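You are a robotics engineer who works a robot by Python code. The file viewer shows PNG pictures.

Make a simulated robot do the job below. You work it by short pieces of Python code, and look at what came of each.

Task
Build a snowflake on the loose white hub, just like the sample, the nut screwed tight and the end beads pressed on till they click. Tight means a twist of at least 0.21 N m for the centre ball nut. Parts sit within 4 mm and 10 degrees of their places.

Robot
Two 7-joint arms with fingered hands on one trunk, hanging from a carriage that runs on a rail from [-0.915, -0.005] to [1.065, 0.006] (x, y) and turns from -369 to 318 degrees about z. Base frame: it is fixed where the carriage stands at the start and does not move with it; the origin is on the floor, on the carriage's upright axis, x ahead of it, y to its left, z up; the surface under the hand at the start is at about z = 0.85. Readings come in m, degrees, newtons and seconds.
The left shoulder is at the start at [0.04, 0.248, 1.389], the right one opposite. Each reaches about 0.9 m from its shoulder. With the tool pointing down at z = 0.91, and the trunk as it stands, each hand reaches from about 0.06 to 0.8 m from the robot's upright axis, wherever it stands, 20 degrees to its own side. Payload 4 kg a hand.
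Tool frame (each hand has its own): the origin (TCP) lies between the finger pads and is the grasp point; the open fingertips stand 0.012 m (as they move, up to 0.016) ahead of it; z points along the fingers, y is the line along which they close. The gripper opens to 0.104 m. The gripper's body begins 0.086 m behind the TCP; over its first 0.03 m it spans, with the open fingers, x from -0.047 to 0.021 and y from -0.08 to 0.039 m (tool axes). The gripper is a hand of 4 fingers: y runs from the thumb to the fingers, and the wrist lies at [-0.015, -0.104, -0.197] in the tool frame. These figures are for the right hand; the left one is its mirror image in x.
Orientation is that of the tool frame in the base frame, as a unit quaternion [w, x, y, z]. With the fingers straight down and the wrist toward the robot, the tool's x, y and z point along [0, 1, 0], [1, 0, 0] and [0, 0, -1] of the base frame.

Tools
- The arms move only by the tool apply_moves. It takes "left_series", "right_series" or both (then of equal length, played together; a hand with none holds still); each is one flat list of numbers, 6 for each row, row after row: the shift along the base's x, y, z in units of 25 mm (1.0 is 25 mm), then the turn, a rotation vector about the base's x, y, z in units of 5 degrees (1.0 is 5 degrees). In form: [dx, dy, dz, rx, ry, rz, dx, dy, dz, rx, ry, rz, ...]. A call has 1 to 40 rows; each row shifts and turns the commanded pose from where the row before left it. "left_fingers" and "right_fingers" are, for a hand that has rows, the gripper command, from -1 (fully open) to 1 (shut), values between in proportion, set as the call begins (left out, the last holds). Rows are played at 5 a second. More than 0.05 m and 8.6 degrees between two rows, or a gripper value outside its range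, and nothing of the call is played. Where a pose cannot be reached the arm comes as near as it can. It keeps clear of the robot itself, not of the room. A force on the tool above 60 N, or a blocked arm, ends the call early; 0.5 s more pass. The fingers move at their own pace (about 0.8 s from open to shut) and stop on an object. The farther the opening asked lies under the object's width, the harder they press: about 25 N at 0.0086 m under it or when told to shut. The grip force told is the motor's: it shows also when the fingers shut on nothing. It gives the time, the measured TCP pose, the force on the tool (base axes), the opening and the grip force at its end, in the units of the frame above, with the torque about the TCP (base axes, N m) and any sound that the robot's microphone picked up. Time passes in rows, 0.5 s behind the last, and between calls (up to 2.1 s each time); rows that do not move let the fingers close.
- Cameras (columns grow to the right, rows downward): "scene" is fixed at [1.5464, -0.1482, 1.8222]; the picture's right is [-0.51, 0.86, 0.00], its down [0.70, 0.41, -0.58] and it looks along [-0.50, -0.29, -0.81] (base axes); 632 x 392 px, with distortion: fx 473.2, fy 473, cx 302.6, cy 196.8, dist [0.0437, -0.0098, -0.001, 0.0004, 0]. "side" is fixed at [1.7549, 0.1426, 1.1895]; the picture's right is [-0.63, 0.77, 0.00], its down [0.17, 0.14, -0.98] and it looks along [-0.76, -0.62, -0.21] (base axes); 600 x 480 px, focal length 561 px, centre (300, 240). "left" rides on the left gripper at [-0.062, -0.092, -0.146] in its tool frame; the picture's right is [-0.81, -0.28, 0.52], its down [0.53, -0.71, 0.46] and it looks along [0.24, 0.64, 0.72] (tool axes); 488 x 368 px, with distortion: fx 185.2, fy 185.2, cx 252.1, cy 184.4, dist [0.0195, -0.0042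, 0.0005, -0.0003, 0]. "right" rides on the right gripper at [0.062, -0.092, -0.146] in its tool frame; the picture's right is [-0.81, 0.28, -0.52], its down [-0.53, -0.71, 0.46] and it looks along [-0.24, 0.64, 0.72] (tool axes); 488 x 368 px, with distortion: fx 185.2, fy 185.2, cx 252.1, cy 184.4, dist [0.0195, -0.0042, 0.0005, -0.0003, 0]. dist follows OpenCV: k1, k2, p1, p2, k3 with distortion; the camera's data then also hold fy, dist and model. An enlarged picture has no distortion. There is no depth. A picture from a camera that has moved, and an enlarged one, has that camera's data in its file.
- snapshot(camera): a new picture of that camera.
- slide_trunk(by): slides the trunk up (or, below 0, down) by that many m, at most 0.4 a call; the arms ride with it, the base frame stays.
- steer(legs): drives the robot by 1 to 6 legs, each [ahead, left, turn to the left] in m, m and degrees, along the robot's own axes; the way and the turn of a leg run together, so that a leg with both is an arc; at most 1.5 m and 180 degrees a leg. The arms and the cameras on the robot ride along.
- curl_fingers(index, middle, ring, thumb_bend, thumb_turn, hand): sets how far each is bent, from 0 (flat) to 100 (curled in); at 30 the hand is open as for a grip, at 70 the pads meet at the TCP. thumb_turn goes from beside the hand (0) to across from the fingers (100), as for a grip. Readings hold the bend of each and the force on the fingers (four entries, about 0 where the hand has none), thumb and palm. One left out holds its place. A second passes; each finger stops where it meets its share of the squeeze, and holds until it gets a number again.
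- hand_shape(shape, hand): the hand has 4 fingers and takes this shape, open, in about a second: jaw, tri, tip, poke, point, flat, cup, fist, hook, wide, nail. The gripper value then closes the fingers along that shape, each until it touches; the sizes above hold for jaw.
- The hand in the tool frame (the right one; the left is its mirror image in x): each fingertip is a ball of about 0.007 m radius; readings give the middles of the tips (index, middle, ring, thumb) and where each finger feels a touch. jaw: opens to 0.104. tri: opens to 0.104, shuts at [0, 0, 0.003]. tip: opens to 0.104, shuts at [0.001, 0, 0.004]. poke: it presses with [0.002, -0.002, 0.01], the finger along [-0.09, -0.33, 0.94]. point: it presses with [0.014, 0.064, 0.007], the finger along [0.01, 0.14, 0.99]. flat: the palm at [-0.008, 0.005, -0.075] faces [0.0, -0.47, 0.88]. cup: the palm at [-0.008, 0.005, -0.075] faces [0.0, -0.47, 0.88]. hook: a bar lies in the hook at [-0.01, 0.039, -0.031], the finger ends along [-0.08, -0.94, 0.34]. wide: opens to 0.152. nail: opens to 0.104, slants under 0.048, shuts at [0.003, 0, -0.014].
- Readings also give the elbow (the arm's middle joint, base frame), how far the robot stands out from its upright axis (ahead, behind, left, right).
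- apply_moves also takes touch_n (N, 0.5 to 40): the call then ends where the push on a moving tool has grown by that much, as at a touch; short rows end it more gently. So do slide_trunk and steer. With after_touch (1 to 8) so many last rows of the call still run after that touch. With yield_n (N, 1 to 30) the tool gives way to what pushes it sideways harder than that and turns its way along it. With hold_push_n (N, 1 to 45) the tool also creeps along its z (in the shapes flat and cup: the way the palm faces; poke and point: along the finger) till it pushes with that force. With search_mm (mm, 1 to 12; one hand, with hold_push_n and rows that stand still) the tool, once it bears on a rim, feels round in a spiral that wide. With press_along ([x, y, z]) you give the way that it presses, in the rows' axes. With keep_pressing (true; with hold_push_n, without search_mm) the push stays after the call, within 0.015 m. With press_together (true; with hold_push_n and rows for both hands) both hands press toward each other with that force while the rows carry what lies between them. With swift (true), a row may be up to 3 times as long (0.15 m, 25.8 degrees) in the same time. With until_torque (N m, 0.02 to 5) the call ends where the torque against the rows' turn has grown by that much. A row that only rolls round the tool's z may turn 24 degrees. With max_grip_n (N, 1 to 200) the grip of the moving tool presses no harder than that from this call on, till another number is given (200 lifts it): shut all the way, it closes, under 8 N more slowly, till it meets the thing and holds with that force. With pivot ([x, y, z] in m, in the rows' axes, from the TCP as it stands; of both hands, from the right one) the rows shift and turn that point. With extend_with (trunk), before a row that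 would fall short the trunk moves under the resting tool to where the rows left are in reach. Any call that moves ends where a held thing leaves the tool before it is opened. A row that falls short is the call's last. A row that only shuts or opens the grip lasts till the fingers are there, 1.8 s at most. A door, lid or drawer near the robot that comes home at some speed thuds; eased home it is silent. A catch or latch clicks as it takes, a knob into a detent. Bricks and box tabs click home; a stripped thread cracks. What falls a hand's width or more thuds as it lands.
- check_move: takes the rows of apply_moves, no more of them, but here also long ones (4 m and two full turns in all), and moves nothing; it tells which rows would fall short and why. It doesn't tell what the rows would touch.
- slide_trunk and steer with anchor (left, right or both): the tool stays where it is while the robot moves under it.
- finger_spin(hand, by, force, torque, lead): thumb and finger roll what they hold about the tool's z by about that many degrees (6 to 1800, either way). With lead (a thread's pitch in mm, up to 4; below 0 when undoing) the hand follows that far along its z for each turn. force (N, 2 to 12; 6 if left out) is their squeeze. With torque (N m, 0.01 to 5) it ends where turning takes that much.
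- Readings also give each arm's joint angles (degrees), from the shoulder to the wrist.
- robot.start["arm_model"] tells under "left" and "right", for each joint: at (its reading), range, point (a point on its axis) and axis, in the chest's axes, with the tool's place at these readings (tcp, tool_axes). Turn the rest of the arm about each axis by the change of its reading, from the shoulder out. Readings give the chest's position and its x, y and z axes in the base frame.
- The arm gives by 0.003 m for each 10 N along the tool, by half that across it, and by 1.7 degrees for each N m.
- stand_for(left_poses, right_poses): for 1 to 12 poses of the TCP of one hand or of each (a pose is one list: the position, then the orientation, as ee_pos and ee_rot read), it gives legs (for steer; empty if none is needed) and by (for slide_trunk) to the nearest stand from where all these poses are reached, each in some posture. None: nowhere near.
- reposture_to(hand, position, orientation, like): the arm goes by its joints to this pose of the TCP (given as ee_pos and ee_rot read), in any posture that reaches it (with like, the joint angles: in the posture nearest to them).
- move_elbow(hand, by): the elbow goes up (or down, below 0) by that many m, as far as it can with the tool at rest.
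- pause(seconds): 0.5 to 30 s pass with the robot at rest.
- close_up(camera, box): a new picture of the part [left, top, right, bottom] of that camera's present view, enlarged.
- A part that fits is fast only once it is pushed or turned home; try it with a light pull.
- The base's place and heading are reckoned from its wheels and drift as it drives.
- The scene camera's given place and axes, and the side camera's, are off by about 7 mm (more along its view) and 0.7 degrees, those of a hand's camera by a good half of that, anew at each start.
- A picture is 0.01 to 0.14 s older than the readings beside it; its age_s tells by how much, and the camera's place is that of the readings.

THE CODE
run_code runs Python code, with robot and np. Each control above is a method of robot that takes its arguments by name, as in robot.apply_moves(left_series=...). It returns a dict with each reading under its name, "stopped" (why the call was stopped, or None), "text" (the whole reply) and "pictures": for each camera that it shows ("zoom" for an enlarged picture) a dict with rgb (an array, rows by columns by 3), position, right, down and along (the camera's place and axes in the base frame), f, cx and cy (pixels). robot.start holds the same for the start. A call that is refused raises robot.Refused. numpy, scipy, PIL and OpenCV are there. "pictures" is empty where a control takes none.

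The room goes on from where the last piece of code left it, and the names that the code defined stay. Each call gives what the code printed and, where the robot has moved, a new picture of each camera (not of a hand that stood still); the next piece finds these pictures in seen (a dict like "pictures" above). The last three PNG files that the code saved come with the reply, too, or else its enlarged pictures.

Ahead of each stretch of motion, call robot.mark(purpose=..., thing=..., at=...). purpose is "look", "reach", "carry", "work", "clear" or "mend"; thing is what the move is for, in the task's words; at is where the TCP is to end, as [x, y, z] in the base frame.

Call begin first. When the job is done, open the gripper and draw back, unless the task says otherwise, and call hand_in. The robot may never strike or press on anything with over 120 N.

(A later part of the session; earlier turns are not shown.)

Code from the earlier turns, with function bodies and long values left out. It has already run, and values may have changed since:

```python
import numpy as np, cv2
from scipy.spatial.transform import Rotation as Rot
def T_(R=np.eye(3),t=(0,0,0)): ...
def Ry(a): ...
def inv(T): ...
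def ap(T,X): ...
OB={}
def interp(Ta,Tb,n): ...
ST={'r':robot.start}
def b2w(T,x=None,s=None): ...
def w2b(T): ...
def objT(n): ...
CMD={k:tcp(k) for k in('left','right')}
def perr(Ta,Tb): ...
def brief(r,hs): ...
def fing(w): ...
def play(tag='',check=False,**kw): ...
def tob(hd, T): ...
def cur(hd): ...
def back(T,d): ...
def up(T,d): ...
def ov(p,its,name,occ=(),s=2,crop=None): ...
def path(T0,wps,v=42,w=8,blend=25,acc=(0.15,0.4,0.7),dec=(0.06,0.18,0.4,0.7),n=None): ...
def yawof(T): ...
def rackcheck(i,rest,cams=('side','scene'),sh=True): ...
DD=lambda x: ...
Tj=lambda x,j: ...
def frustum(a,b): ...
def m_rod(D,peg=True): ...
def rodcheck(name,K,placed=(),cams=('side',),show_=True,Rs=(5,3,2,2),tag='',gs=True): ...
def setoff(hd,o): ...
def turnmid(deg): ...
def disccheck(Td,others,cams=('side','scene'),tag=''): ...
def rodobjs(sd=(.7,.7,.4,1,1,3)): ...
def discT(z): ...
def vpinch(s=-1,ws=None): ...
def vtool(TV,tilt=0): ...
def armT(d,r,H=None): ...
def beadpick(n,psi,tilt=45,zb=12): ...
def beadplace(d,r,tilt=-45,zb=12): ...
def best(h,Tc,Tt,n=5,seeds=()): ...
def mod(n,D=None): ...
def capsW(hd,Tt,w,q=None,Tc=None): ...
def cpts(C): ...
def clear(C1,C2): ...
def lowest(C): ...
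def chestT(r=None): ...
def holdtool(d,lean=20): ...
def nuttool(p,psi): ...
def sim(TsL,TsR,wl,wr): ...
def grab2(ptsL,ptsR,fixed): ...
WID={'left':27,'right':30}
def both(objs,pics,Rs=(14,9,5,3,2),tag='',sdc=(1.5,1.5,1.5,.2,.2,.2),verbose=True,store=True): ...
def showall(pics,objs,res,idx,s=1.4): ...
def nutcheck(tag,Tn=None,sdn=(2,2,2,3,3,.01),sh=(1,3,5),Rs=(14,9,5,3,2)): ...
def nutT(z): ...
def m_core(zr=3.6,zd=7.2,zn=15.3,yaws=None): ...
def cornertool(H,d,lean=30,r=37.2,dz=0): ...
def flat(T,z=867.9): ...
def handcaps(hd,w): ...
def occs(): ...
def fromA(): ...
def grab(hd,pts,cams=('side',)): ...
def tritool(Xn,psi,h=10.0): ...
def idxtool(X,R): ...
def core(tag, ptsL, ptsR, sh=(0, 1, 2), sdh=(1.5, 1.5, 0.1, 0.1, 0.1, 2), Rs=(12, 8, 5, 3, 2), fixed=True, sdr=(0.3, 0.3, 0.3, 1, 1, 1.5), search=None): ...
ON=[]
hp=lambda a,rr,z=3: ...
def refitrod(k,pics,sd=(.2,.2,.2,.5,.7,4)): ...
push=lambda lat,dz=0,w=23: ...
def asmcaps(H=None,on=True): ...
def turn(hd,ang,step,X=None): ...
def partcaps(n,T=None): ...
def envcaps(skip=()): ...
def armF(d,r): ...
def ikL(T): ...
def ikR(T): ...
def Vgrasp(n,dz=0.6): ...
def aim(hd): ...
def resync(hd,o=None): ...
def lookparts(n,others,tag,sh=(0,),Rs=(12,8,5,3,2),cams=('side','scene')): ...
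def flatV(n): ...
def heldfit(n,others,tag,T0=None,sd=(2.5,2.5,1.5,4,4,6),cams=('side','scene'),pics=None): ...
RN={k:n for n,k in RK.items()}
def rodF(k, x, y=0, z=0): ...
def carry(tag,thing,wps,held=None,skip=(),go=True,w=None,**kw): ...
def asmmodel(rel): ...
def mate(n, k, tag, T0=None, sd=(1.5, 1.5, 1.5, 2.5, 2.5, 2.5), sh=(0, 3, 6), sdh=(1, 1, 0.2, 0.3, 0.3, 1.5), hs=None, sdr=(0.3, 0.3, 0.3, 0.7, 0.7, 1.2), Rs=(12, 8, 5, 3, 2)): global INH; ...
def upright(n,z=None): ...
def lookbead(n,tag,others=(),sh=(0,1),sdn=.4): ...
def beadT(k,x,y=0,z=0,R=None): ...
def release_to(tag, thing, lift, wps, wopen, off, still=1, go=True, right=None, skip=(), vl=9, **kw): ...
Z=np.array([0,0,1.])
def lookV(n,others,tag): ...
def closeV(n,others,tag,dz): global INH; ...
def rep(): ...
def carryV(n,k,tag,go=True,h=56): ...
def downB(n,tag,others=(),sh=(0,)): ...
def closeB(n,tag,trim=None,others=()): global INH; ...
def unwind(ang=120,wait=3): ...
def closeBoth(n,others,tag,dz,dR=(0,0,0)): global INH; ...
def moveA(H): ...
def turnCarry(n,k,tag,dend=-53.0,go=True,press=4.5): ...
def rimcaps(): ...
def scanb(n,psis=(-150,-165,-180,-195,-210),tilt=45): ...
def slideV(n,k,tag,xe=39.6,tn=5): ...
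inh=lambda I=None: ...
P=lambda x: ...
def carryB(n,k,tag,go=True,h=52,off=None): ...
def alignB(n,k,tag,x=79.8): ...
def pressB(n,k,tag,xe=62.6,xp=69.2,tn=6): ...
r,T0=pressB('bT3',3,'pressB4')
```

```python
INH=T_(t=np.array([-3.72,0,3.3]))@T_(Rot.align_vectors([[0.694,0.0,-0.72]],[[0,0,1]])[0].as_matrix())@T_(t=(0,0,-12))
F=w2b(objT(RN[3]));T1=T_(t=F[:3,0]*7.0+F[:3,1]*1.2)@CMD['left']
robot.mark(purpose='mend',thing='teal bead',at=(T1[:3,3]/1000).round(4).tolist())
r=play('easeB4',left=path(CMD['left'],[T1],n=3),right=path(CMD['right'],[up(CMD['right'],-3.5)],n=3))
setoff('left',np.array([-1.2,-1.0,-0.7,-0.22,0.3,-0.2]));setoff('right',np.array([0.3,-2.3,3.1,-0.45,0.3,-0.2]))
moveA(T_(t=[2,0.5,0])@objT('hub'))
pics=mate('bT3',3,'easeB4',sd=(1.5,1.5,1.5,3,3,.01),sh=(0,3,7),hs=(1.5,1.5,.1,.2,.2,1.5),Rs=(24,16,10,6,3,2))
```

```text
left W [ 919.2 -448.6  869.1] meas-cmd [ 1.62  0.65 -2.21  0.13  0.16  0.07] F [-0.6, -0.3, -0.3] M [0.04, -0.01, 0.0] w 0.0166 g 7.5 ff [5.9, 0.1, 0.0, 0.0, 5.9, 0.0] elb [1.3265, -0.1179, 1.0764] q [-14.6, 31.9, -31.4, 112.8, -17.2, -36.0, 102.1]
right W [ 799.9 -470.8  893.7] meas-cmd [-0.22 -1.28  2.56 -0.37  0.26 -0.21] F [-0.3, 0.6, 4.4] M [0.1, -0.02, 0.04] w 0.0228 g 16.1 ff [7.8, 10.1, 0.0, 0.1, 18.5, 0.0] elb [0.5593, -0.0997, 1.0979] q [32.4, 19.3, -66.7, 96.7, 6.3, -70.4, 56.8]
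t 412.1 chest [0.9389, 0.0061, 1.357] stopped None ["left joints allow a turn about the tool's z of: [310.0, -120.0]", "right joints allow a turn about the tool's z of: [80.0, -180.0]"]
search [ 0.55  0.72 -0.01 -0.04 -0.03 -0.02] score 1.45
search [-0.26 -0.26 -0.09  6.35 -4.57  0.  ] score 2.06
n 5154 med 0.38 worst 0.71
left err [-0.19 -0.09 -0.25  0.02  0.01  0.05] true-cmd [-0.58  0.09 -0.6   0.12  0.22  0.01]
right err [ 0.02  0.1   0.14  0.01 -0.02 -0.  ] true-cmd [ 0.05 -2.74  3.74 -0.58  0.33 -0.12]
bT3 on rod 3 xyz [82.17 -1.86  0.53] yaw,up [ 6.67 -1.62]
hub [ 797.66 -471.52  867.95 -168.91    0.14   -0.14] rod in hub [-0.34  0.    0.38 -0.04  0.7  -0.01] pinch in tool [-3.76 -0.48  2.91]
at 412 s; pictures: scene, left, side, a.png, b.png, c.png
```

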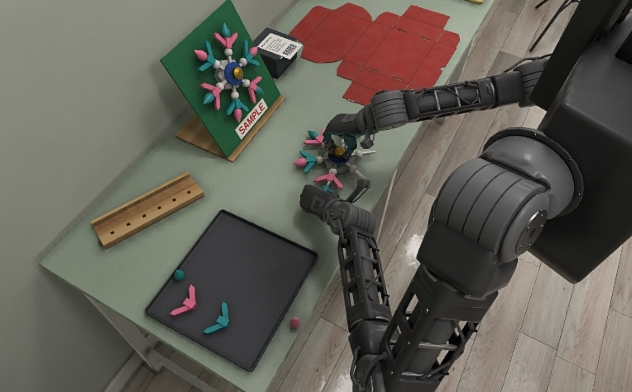

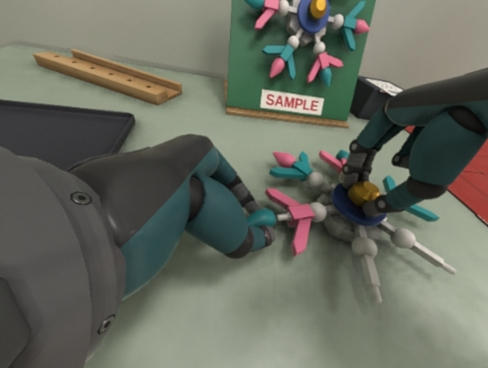

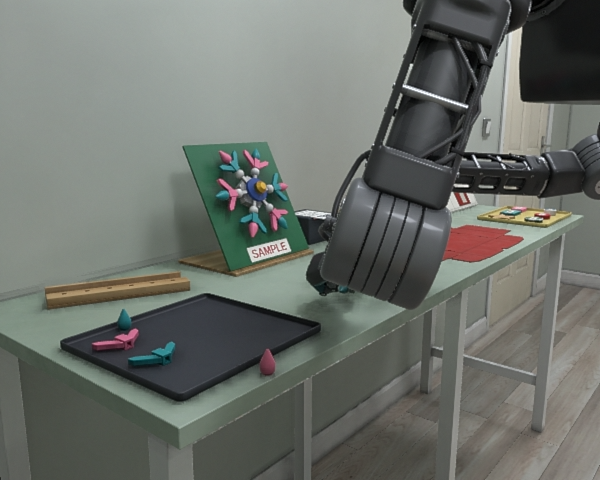

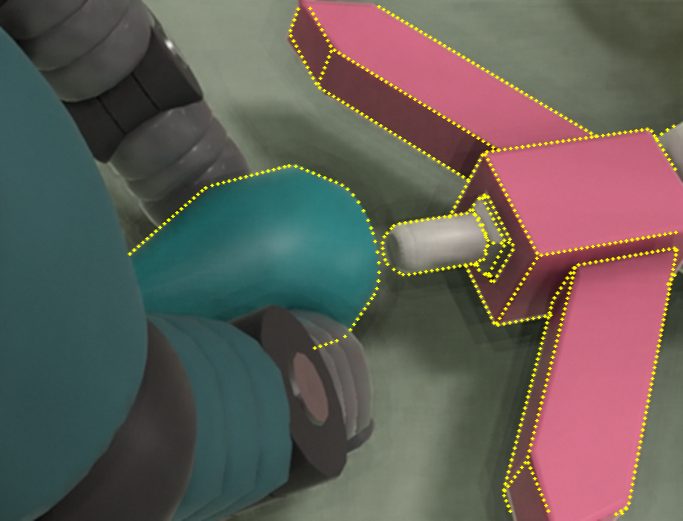

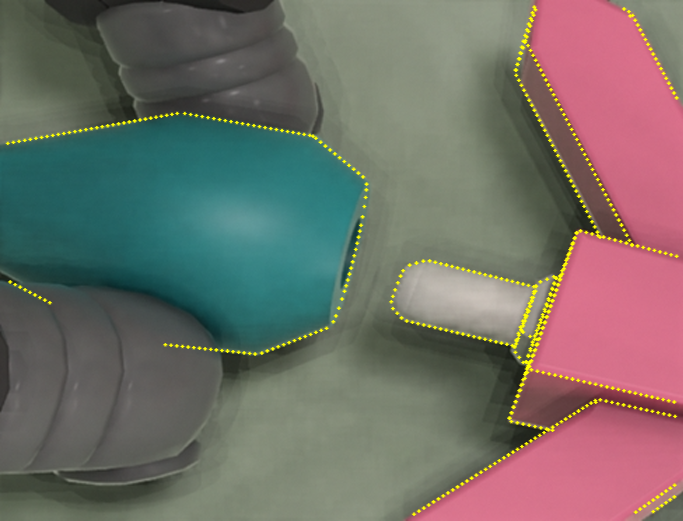

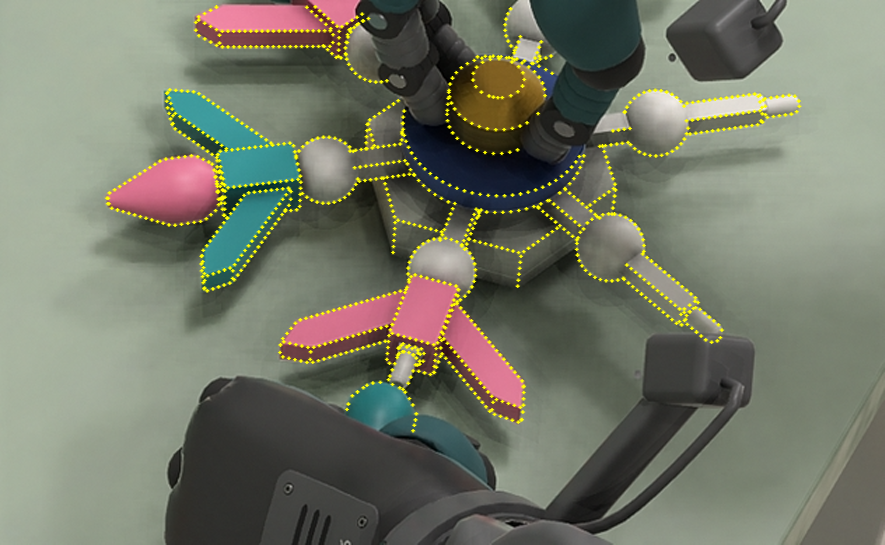

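```python
pics=alignB('bT3',3,'alignB4b',x=79.3);print(ST['r']['left_fingertips'],ST['r']['right_fingertips'])
```

```text
left W [ 913.6 -449.9  870.4] meas-cmd [-1.18 -0.04 -0.87 -0.2   0.25  0.29] F [-1.1, -0.1, -0.1] M [0.0, 0.02, 0.03] w 0.0173 g 7.4 ff [6.1, 0.1, 0.0, 0.0, 6.0, 0.0] elb [1.3419, -0.1454, 1.0881] q [-10.1, 37.0, -35.0, 112.2, -9.8, -34.1, 97.6]
t 413.0 chest [0.9389, 0.0062, 1.357] stopped None ["left joints allow a turn about the tool's z of: [310.0, -140.0]"]
search [-1.01  0.52  0.76 -4.56  1.04 -0.  ] score 2.1
n 5482 med 0.35 worst 0.76
left err [ 0.02  0.03  0.06 -0.   -0.02  0.  ] true-cmd [-0.73  0.13 -0.41 -0.05  0.22  0.21]
right err [ 0.02  0.04  0.07  0.01 -0.01 -0.  ] true-cmd [ 0.23 -2.99  3.82 -0.53  0.33 -0.14]
bT3 on rod 3 xyz [79.56  2.6  -0.84] yaw,up [-3.61  0.71]
hub [ 798.13 -471.81  867.86 -169.78    0.19   -0.16] rod in hub [-0.45  0.    0.32 -0.21  0.8   0.04] pinch in tool [-2.48  0.02  3.21]
[[0.0001, 0.0141, 0.0039], [0.0079, -0.0027, -0.0587], [0.0248, -0.0037, -0.0663], [-0.0021, -0.0148, 0.0032]] [[0.0073, 0.0157, 0.0044], [-0.0088, 0.0189, 0.0031], [-0.025, -0.0046, -0.0655], [-0.0007, -0.0194, 0.0035]]
at 413 s; pictures: scene, left, side, a.png, b.png
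```

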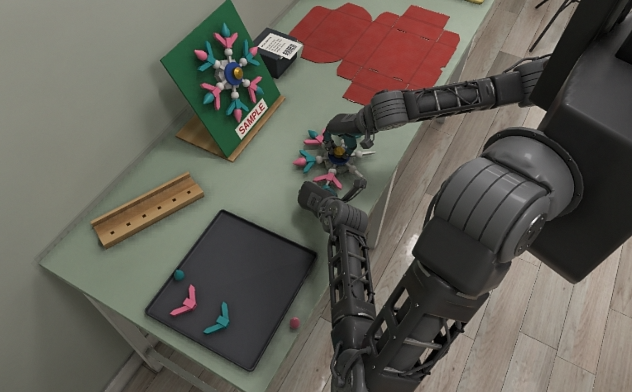

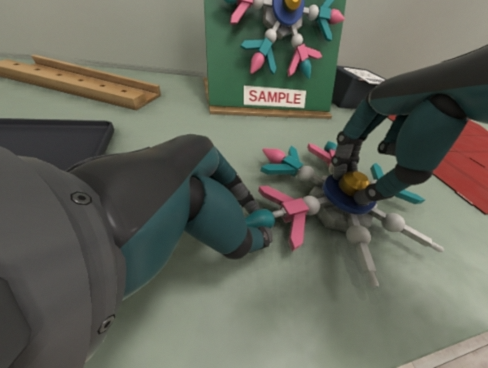

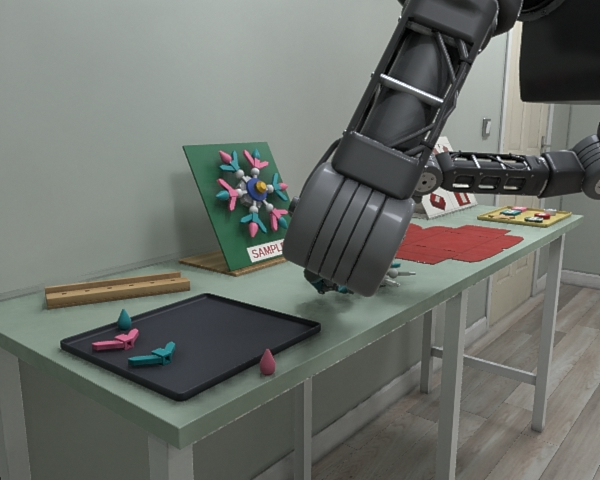

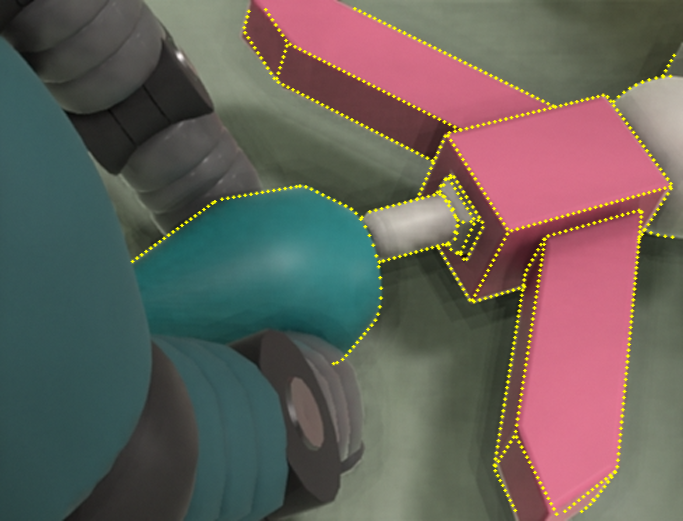

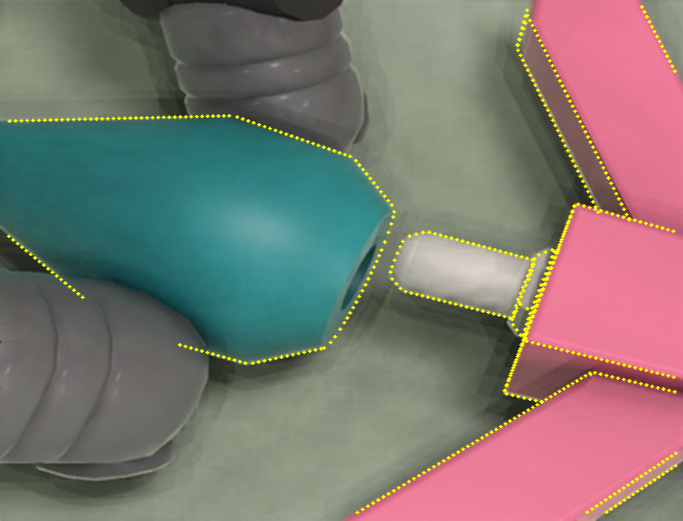

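```python
def enterB(n,k,tag,xe=74.6):
    Rk=cur('left')[:3,:3];x0=(inv(objT(RN[k]))@objT(n))[0,3];B=lambda x:tob('left',beadT(k,x,R=Rk))
    TsL=[B(min(x0-0.3,79.6)),B(77.6),B(xe)]
    robot.mark(purpose='work',thing=('teal' if n[1]=='T' else 'pink')+' bead',at=(TsL[-1][:3,3]/1000).round(4).tolist())
    r=play(tag,left=TsL);print(r['left_fingertips'],r['right_fingertips'])
    return mate(n,k,tag,sd=(1.2,1.2,1.2,3,3,.01),sh=(0,3))
pics=enterB('bT3',3,'enterB4')
```

```text
left W [ 910.3 -452.8  872.1] meas-cmd [-0.   -0.45  0.24  0.09  0.12  0.15] F [-0.1, 0.2, 0.5] M [0.01, 0.05, -0.03] w 0.0174 g 7.1 ff [6.1, 0.0, 0.0, 0.0, 6.0, 0.0] elb [1.3287, -0.1305, 1.0772] q [-11.6, 33.4, -33.3, 112.2, -13.3, -36.0, 99.2]
t 413.9 chest [0.9389, 0.0061, 1.357] stopped None ["left joints allow a turn about the tool's z of: [310.0, -140.0]"]
[[0.0001, 0.0141, 0.0039], [0.0079, -0.0027, -0.0587], [0.0248, -0.0037, -0.0663], [-0.0021, -0.0148, 0.0032]] [[0.0073, 0.0157, 0.0044], [-0.0088, 0.0189, 0.0031], [-0.025, -0.0046, -0.0655], [-0.0001, -0.0189, 0.0027]]
search [-0.41  0.23 -0.18 -0.22  0.23 -0.  ] score 2.4
n 5309 med 0.35 worst 0.6
left err [-0.07 -0.12 -0.06  0.01 -0.   -0.05] true-cmd [-0.4  -0.2   0.11  0.06  0.24  0.18]
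right err [ 0.02 -0.01  0.01  0.01  0.01  0.  ] true-cmd [ 0.34 -3.05  3.83 -0.59  0.35 -0.1 ]
bT3 on rod 3 xyz [74.57  0.65  0.6 ] yaw,up [ 0.22 -0.12]
hub [ 798.34 -471.82  867.87 -170.33    0.17   -0.13] rod in hub [-0.46 -0.    0.3  -0.23  0.86  0.07] pinch in tool [-2.5   0.09  3.33]
at 414 s; pictures: scene, left, side, a.png, b.png
```

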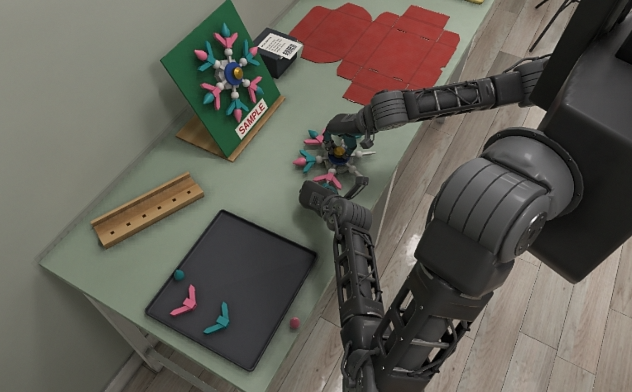

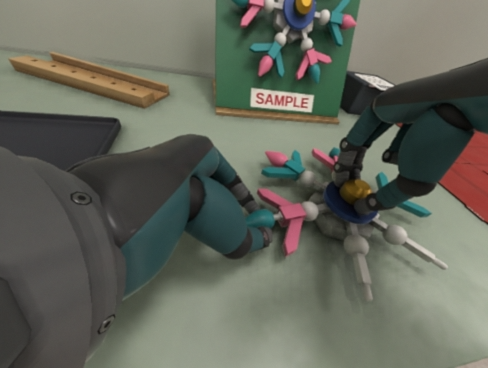

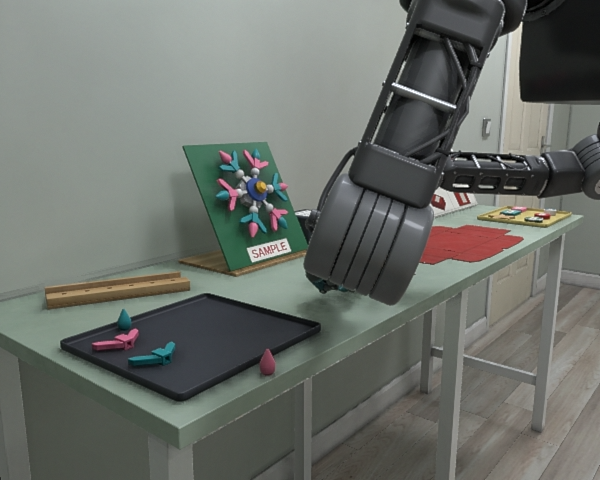

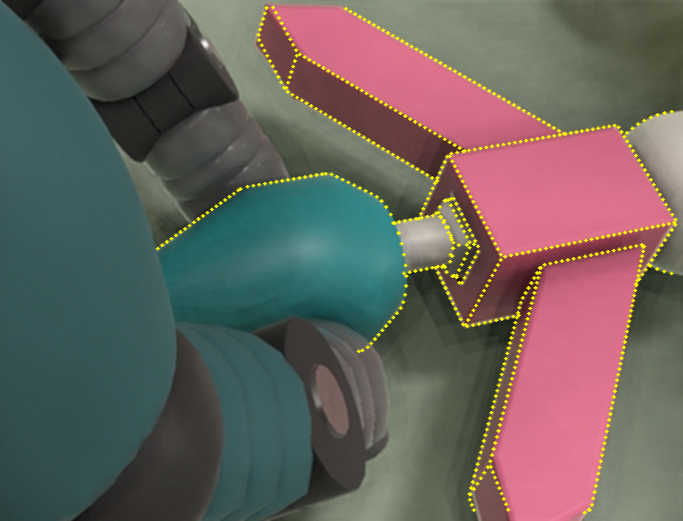

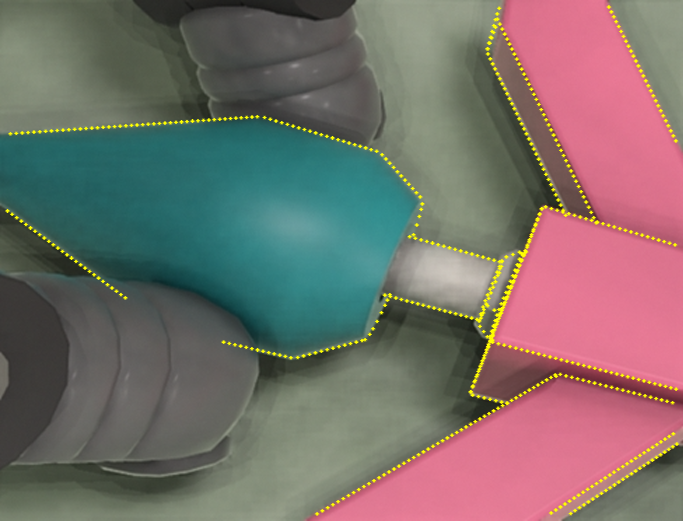

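```python
def homeB(n,k,tag,xe=62.3,xp=69.2,tn=7):
    Rk=cur('left')[:3,:3];x0=(inv(objT(RN[k]))@objT(n))[0,3];B=lambda x:tob('left',beadT(k,x,R=Rk))
    TsL=[B(x) for x in(73,70.5,68,66,64,xe,xe) if x<x0-0.8]+[B(x) for x in(64.5,67,xp,xp,xp)]
    robot.mark(purpose='work',thing=('teal' if n[1]=='T' else 'pink')+' bead',at=(TsL[-1][:3,3]/1000).round(4).tolist())
    o=perr(cur('left'),b2w(CMD['left']));u=objT(RN[k])[:3,0]
    r=play(tag,left=TsL,touch_n=tn);brief(r,('right',));F=np.array(r.get('left_mean force',r['left_force']));print('along rod',(F@u).round(2),F,r['left_fingertips'])
    if r['stopped']:
        resync('left',np.r_[o[:3]+u*2.5,o[3:]]);resync('right');T0=None
    else:
        setoff('left',np.r_[o[:3]-u*1.3,o[3:]]);T0=rodF(k,67.2)@T_(Ry(90))
    return mate(n,k,tag,T0=T0,sd=(1.5,1.5,2,3,3,.01),Rs=(20,14,10,6,3,2),sh=(0,3,7),hs=(1,1,.1,.2,.2,1))
pics=homeB('bT3',3,'homeB4')
```

```text
left W [ 903.  -454.   873.2] meas-cmd [-2.1  -0.11  1.84 -0.1   0.33 -0.05] F [-2.8, -0.9, 1.8] M [-0.04, 0.01, -0.02] w 0.0148 g 16.4 ff [13.8, 0.0, 0.0, 0.1, 13.8, 0.0] elb [1.327, -0.1364, 1.0755] q [-10.6, 32.6, -33.8, 111.4, -13.0, -36.1, 98.3]
t 416.4 chest [0.9389, 0.006, 1.357] stopped None ["left joints allow a turn about the tool's z of: [310.0, -140.0]", 'heard: snap']
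right W [ 800.4 -470.6  894.8] meas-cmd [ 0.28 -1.08  3.66 -0.37  0.26 -0.21] F [1.7, 0.9, 5.7] M [0.1, -0.03, 0.05] w 0.0228 g 15.6 ff [8.3, 9.3, 0.0, 0.0, 18.2, 0.0] elb [0.5593, -0.0997, 1.0979] q [32.4, 19.3, -66.7, 96.7, 6.3, -70.4, 56.8]
t 416.4 chest [0.9389, 0.006, 1.357] stopped None ["left joints allow a turn about the tool's z of: [310.0, -140.0]", 'heard: snap']
along rod -2.71 [-2.66 -0.39  1.55] [[-0.0014, 0.0129, 0.0041], [0.0079, -0.0027, -0.0587], [0.0248, -0.0037, -0.0663], [-0.0011, -0.0159, 0.0034]]
search [-1.14 -0.11  0.    0.04 -0.05 -0.67] score 1.34
search [ 0.55  0.04  1.08 -0.09 -0.73  0.  ] score 2.4
n 5178 med 0.35 worst 0.85
left err [-0.01 -0.01  0.02  0.03 -0.02 -0.  ] true-cmd [-2.21 -1.23  1.03 -0.15  0.27 -0.16]
right err [ 0.06  0.07  0.13 -0.01  0.04 -0.03] true-cmd [ 1.23 -2.9   3.86 -0.59  0.3  -0.15]
bT3 on rod 3 xyz [66.44  0.1   0.27] yaw,up [ 0.26 -0.  ]
hub [ 799.49 -471.57  867.85 -171.01    0.09   -0.08] rod in hub [-0.43 -0.13  0.08  0.12  0.43  0.03] pinch in tool [-1.92  0.03  3.36]
at 417 s; pictures: scene, left, side, a.png, b.png, c.png
```

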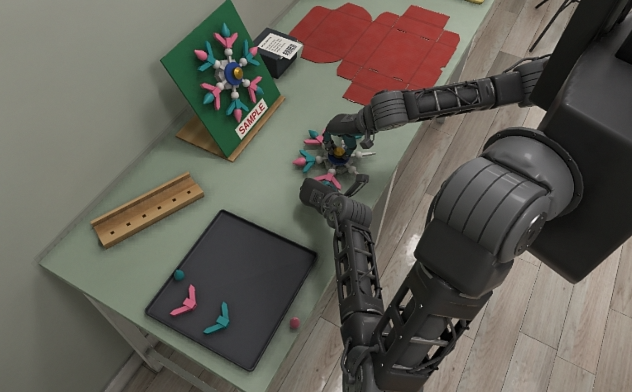

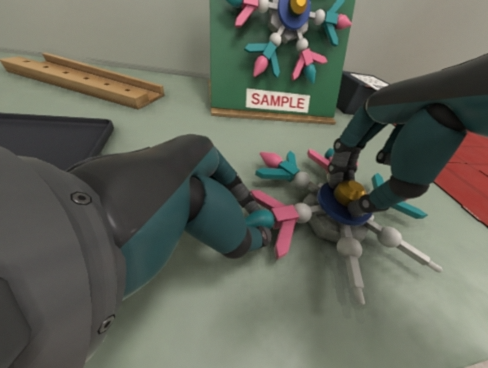

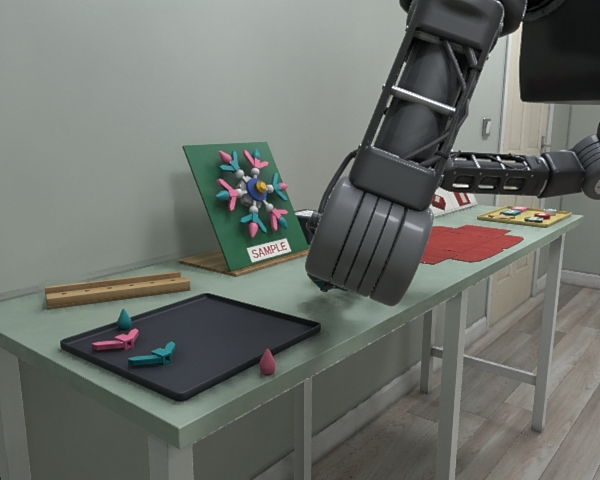

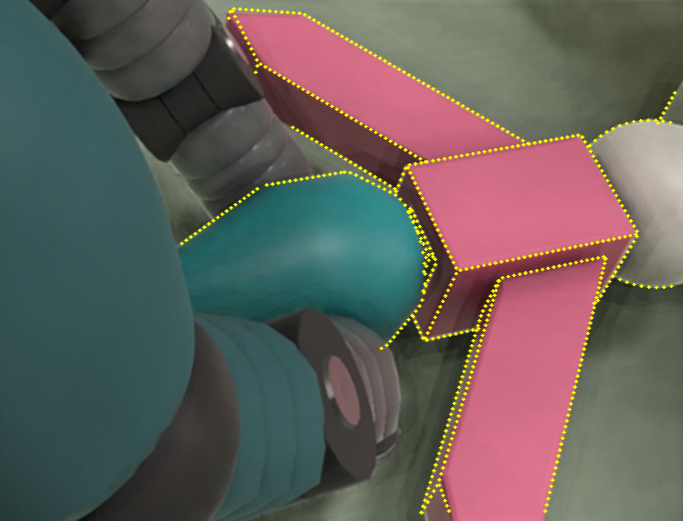

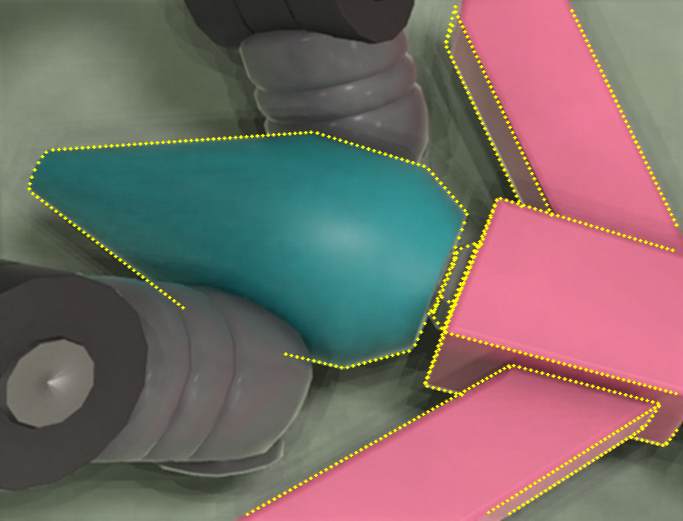

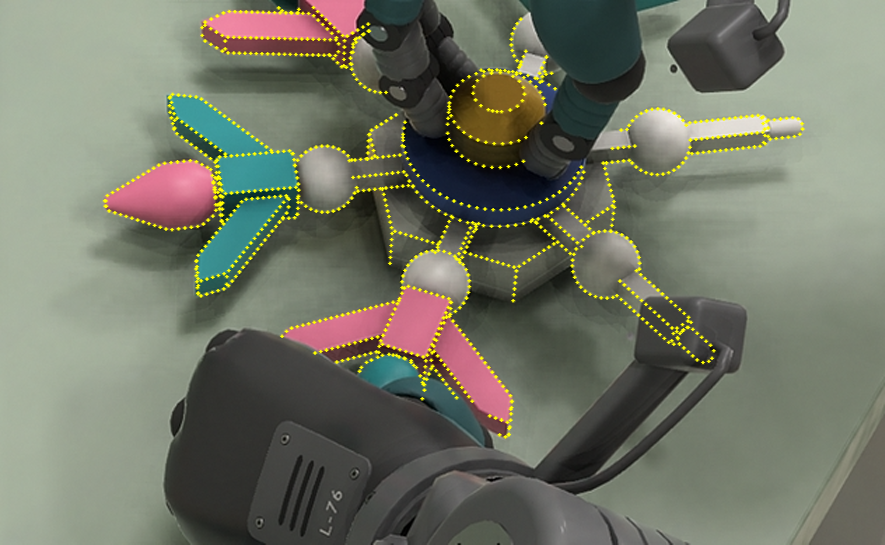

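```python
ON.append('bT3');print('aim',aim('left').mean(0).round(2),aim('right').mean(0).round(2));resync('left');resync('right')
u=w2b(objT(RN[3]))[:3,0];G=Vgrasp('VT1',0.9);OFFV=np.array([0.7,-2.0,-0.6,-0.1,0.45,-0.2]);OFFR=np.array([0.3,-2.3,0.9,-0.45,0.2,-0.1]);OFFR2=np.array([1.7,-1.2,1.6,-0.1,-0.35,-0.5])
def unwind(ang=120,wait=3):
    Xn=np.r_[objT('nut')[:2,3],867.9+15.15];psi=yawof(cur('right'))-90;C0=CMD['right'];setoff('right',OFFR)
    T1=tob('right',tritool(Xn,psi,13.5));a=path(C0,[T1],n=wait);n=int(np.ceil(ang/8.2))+3
    sp=np.ones(n);sp[:2]=(.25,.65);sp[-3:]=(.7,.35,.1);s=np.cumsum(sp)/sp.sum()
    for i,f in enumerate(s):
        setoff('right',OFFR+(OFFR2-OFFR)*f);a.append(tob('right',tritool(Xn,psi+ang*f,13.5-2.8*max(0,(i-n+5)/4))))
    return a
TsR=unwind(124,5);WID['right']=42
r=release_to('toV5','teal V piece',[u*9+Z*9,u*28+Z*50],[up(back(G,20),38),back(G,20),G],25,OFFV,right=TsR,right_fingers=fing(42));print(r['left_fingertips'],r.get('left_touch'),r['right_fingertips'],r.get('right_touch'))
pics=lookV('VT1',['VP1','bP2'],'downV5')
pics=core('c8',[],[hp(0,0,15),hp(240,70),hp(300,70),hp(0,70)],sh=None,search=(1.5,1.5,.1,.1,.1,2),Rs=(20,14,9,5,3,2));rep()
print('nut in right',ap(inv(cur('right'))@OB['nut'],(0,0,10)).round(2))
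ov(pics[-1],[(objT(n),mod(n)) for n in ON+['nut','disc']],'c.png',occs(),1.3)
```

```text
aim [ 0.3  -0.33  0.09] [ 0.16 -0.39  0.13]
29 rows; to right hand 44.0 margin 22 to things [-0.3, -0.2, 0.7, 3.9, 13.4, 34.0, 48.9, 61.9, 75.2, 89.4, 104.4, 120.0, 136.1, 136.1, 131.8, 128.0, 112.3, 96.6, 82.8, 69.1, 56.8, 48.3, 44.7, 46.6, 31.9, 14.3, 7.3, 5.5, 5.3]
low [860, 861, 864, 869, 882, 903, 909, 909, 908, 908, 907, 907, 907, 907, 907, 907, 908, 908, 909, 909, 910, 911, 912, 912, 895, 874, 863, 857, 855]
every row is in reach
left W [1292.9 -484.6  866.9] meas-cmd [ 1.4  -0.73 -0.7   0.09 -0.15 -0.15] F [-0.3, 0.8, -0.5] M [0.04, 0.0, -0.01] w 0.0243 g 0.0 ff [0.0, 0.0, 0.0, 0.0, 0.0, 0.0] elb [1.3882, -0.3404, 1.2905] q [69.0, 65.9, -112.7, 69.2, -54.4, 77.0, 51.8]
right W [ 796.8 -471.3  898.5] meas-cmd [ 0.05 -1.03  2.78 -0.08 -0.6  -0.6 ] F [-0.7, -0.1, -0.2] M [0.01, 0.01, 0.0] w 0.043 g 0.1 ff [0.1, 0.0, 0.0, 0.0, 0.0, 0.1] elb [0.5853, -0.2129, 1.192] q [57.5, 8.7, -77.4, 53.2, 97.7, -80.2, -99.6]
t 422.9 chest [0.94, 0.0062, 1.3601] stopped None ["left joints allow a turn about the tool's z of: [240.0, -80.0]", "right joints allow a turn about the tool's z of: [210.0, -70.0]"]
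[[0.0001, 0.0189, 0.0035], [0.009, -0.0039, -0.047], [0.0246, -0.0079, -0.0559], [0.0, -0.0205, 0.003]] None [[0.0074, 0.0281, 0.0037], [-0.0097, 0.0284, 0.0048], [-0.025, -0.0071, -0.0562], [-0.0004, -0.029, 0.0029]] None
n 1961 med 0.5 worst 0.58
left err [ 0.78  0.34 -0.55  0.13 -0.41  0.04] true-cmd [ 1.48 -1.66 -1.15  0.03  0.04 -0.16]
VT1 [1314.25 -461.55  861.46  -87.58   -0.23   -0.06] moved [-0.02 -0.25 -0.16 -0.03  0.02 -0.09]
tips (along wing, across, up) [[-0.9, -18.2, 1.3], [-1.0, 21.1, 1.9]]
search [-0.22 -1.23  0.03 -0.04  0.01  0.15] score 2.33
n 4731 med 0.54 worst 0.97
right err [-0.68  0.62 -0.48 -0.15 -0.13 -0.01] true-cmd [ 1.02 -0.58  1.12 -0.25 -0.48 -0.51]
hub [ 799.44 -470.25  867.84 -170.96    0.12   -0.24] nut [ 0.05 -0.14 15.35] tips {0: [1.2, 1.0], 1: [0.2, 1.1], 2: [-0.6, 0.2], 3: [-0.0, -0.2], 4: [0.3, -0.0], 5: [-1.0, 0.5]}
  VT3 arm 0 r,side,up [62.9  0.3  0.5] yaw,up [ 2.3 -0.1] roll -0.0
  bP3 arm 0 r,side,up [88.9  0.9  0.6] yaw,up [0.9 1.1] tip [122.9   1.4   1.3]
  VP2 arm 1 r,side,up [63.3  0.2  0.1] yaw,up [-1.4  0.4] roll 0.0
  bT2 arm 1 r,side,up [89.  -0.2  0.6] yaw,up [0.4 0.3] tip [123.    0.    0.8]
  VT2 arm 2 r,side,up [63.1  0.2 -0.3] yaw,up [-1.9  0.5] roll -0.1
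  bP1 arm 2 r,side,up [89.2 -0.2  0.5] yaw,up [-0.4 -0.2] tip [123.1  -0.4   0.4]
  VP3 arm 3 r,side,up [62.8  0.4 -0.3] yaw,up [0.6 0.2] roll -0.2
  bT3 arm 3 r,side,up [89.   0.1 -0. ] yaw,up [0.3 0.1] tip [123.    0.3   0. ]
nut in right [-0.15  1.64  3.41]
at 423 s; pictures: scene, right, left, side, a.png, b.png, c.png
```

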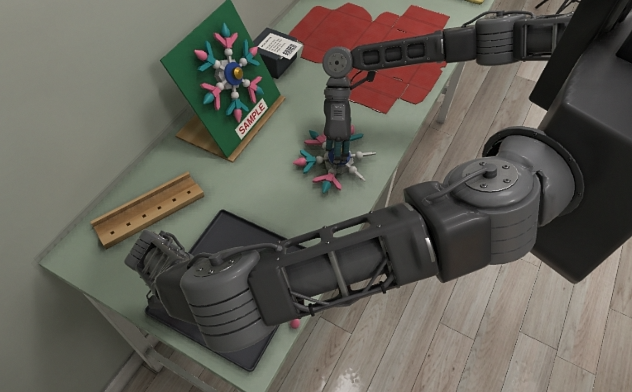

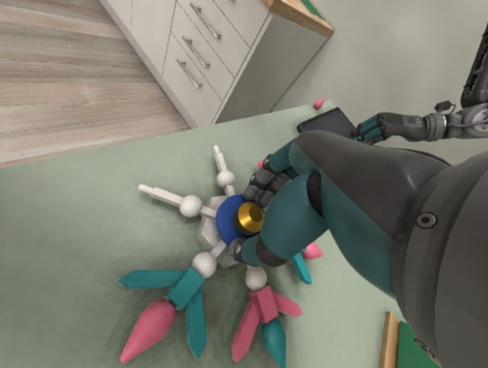

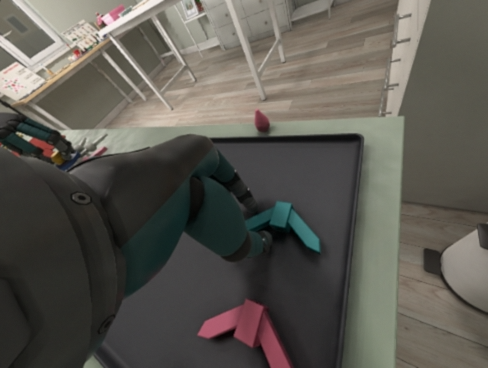

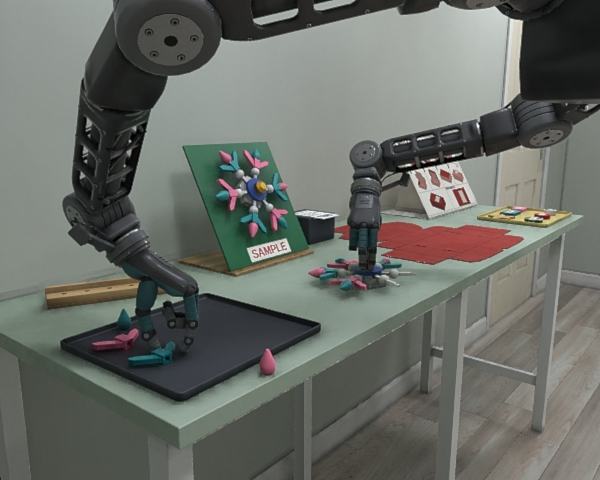

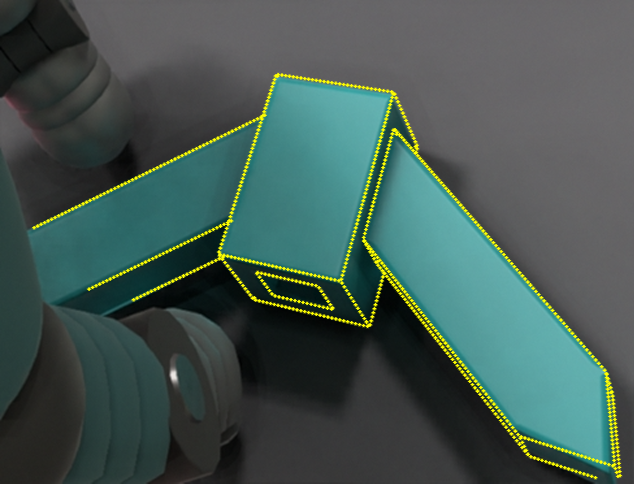

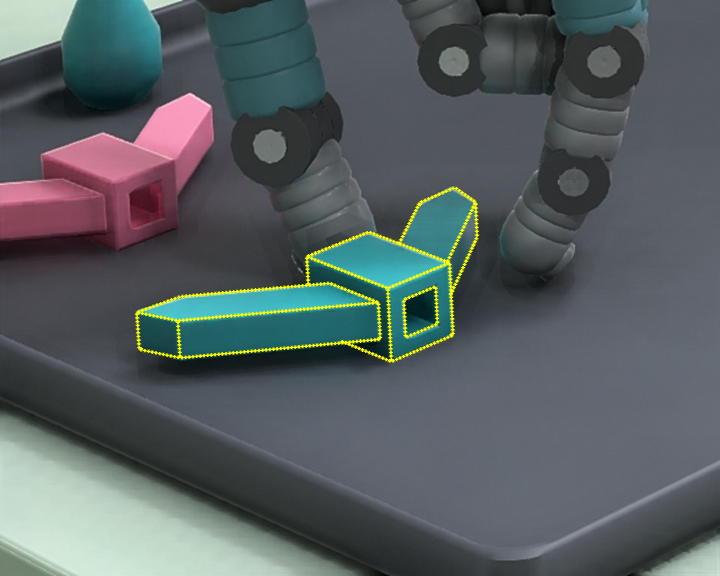

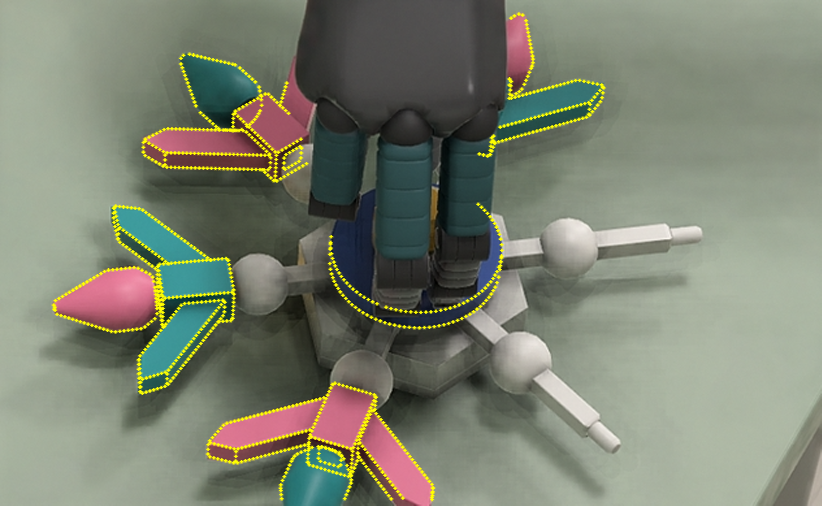

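```python
def closeBoth(n,others,tag,dz,dR=(0,0,0)):
    global INH
    r=play(tag,left=[up(CMD['left'],dz)]*5,right=[T_(t=dR)@CMD['right']]*5,left_fingers=1.0,right_fingers=1.0,max_grip_n=16);WID['left']=11;WID['right']=29;print(r['left_fingertips'],r.get('left_touch'),r['right_fingertips'],r.get('right_touch'))
    pics=heldfit(n,others,tag);INH=inv(cur('left'))@objT(n);print('pinch point in tool',ap(INH,vpinch()).round(2),inh())
    ov(pics[0],[(objT(n),mod(n))],'a.png',occs(),1.3)
    d=yawof(cur('right'))-90-yawof(objT('hub'))
    pics=core(tag+'c',[],[hp(0,0,15),hp(d+103,70),hp(d+163,70),hp(d+43,70)],sh=None,search=(1.5,1.5,.1,.1,.1,2),Rs=(14,9,5,3,2))
    print('nut in right',ap(inv(cur('right'))@OB['nut'],(0,0,10)).round(2))
    ov(pics[-1],[(objT(n),mod(n)) for n in ON+['nut','disc']],'c.png',occs(),1.3)
closeBoth('VT1',['VP1','bP2'],'closeV5',-0.4,(0.7,0.4,0))
OFFH=np.array([-0.5,-1.2,-0.6,-0.35,0.25,-0.05])
turnCarry('VT1',4,'carryV5',dend=-54,go=False)
```

```text
left W [1293.  -484.6  866.9] meas-cmd [ 1.5  -0.73 -0.3   0.09 -0.15 -0.15] F [0.5, -0.2, 0.9] M [0.0, 0.01, -0.01] w 0.0054 g 16.1 ff [15.6, 0.0, 0.0, 0.0, 15.8, 0.0] elb [1.3882, -0.3404, 1.2905] q [69.0, 65.9, -112.7, 69.3, -54.4, 77.0, 51.8]
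right W [ 797.3 -469.6  896.3] meas-cmd [-0.15  0.27  0.58  0.02 -0.65 -0.6 ] F [0.6, 1.0, 0.1] M [0.02, -0.01, 0.01] w 0.022 g 11.9 ff [5.3, 5.9, 0.0, 0.0, 10.8, 0.0] elb [0.5853, -0.2129, 1.192] q [57.4, 8.7, -77.3, 53.4, 97.7, -80.1, -99.5]
t 425.2 chest [0.94, 0.0062, 1.3601] stopped None ["left joints allow a turn about the tool's z of: [240.0, -80.0]", "right joints allow a turn about the tool's z of: [210.0, -70.0]"]
[[-0.0008, 0.0069, 0.0034], [0.0077, -0.0024, -0.0576], [0.0245, -0.0043, -0.0666], [-0.0002, -0.0134, 0.0037]] [[-0.0012, 0.003, 0.004], None, None, [-0.0001, -0.0076, 0.0034]] [[0.0087, 0.0168, 0.0046], [-0.0081, 0.0189, 0.0045], [-0.0258, -0.0056, -0.0644], [0.0008, -0.0202, 0.0034]] [[0.0076, 0.013, 0.0038], [-0.0068, 0.0132, 0.0035], None, [0.001, -0.015, 0.0035]]
search [ 1.86  1.41  0.15  1.56 -0.83 -3.93] score 2.03
n 1864 med 0.39 worst 0.98
left err [-0.02  0.03  0.15  0.07 -0.2   0.03] true-cmd [ 1.46 -1.64 -1.    0.11 -0.15 -0.13]
VT1 [1317.28 -464.92  862.24  -91.37   -0.59    1.92] moved [ 3.03 -3.37  0.64 -0.57 -1.93 -3.78]
pinch point in tool [ 1.16 -1.76  3.41] [ 4.13  2.05  0.1  -3.95 -0.81  1.32]
search [ 1.53  0.48 -0.01  0.01  0.02 -0.63] score 2.37
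n 4625 med 0.35 worst 0.44
right err [ 0.3  -0.03 -0.23  0.11 -0.02 -0.  ] true-cmd [ 1.39 -0.63  0.61 -0.04 -0.57 -0.54]
hub [ 797.77 -471.04  867.73 -171.6     0.16   -0.14] nut [ 0.07 -0.02 15.25] tips {0: [0.9, 1.1], 1: [0.3, 1.1], 2: [-0.6, 0.2], 3: [0.1, -0.1], 4: [0.3, 0.1], 5: [-1.0, 0.4]}
nut in right [ 0.03 -1.29  3.3 ]
ang -122.4 23 hands 68.3 things [38.8, 44.9, 57.7, 63.3, 61.7, 71.9, 84.4, 99.5, 120.4, 144.9, 143.6, 125.6, 110.3, 95.2, 77.1, 61.1, 40.4, 20.1, 9.8, 4.2, 2.3, 2.3, 2.3]
every row is in reach
at 425 s; pictures: scene, right, left, side, a.png, c.png
```

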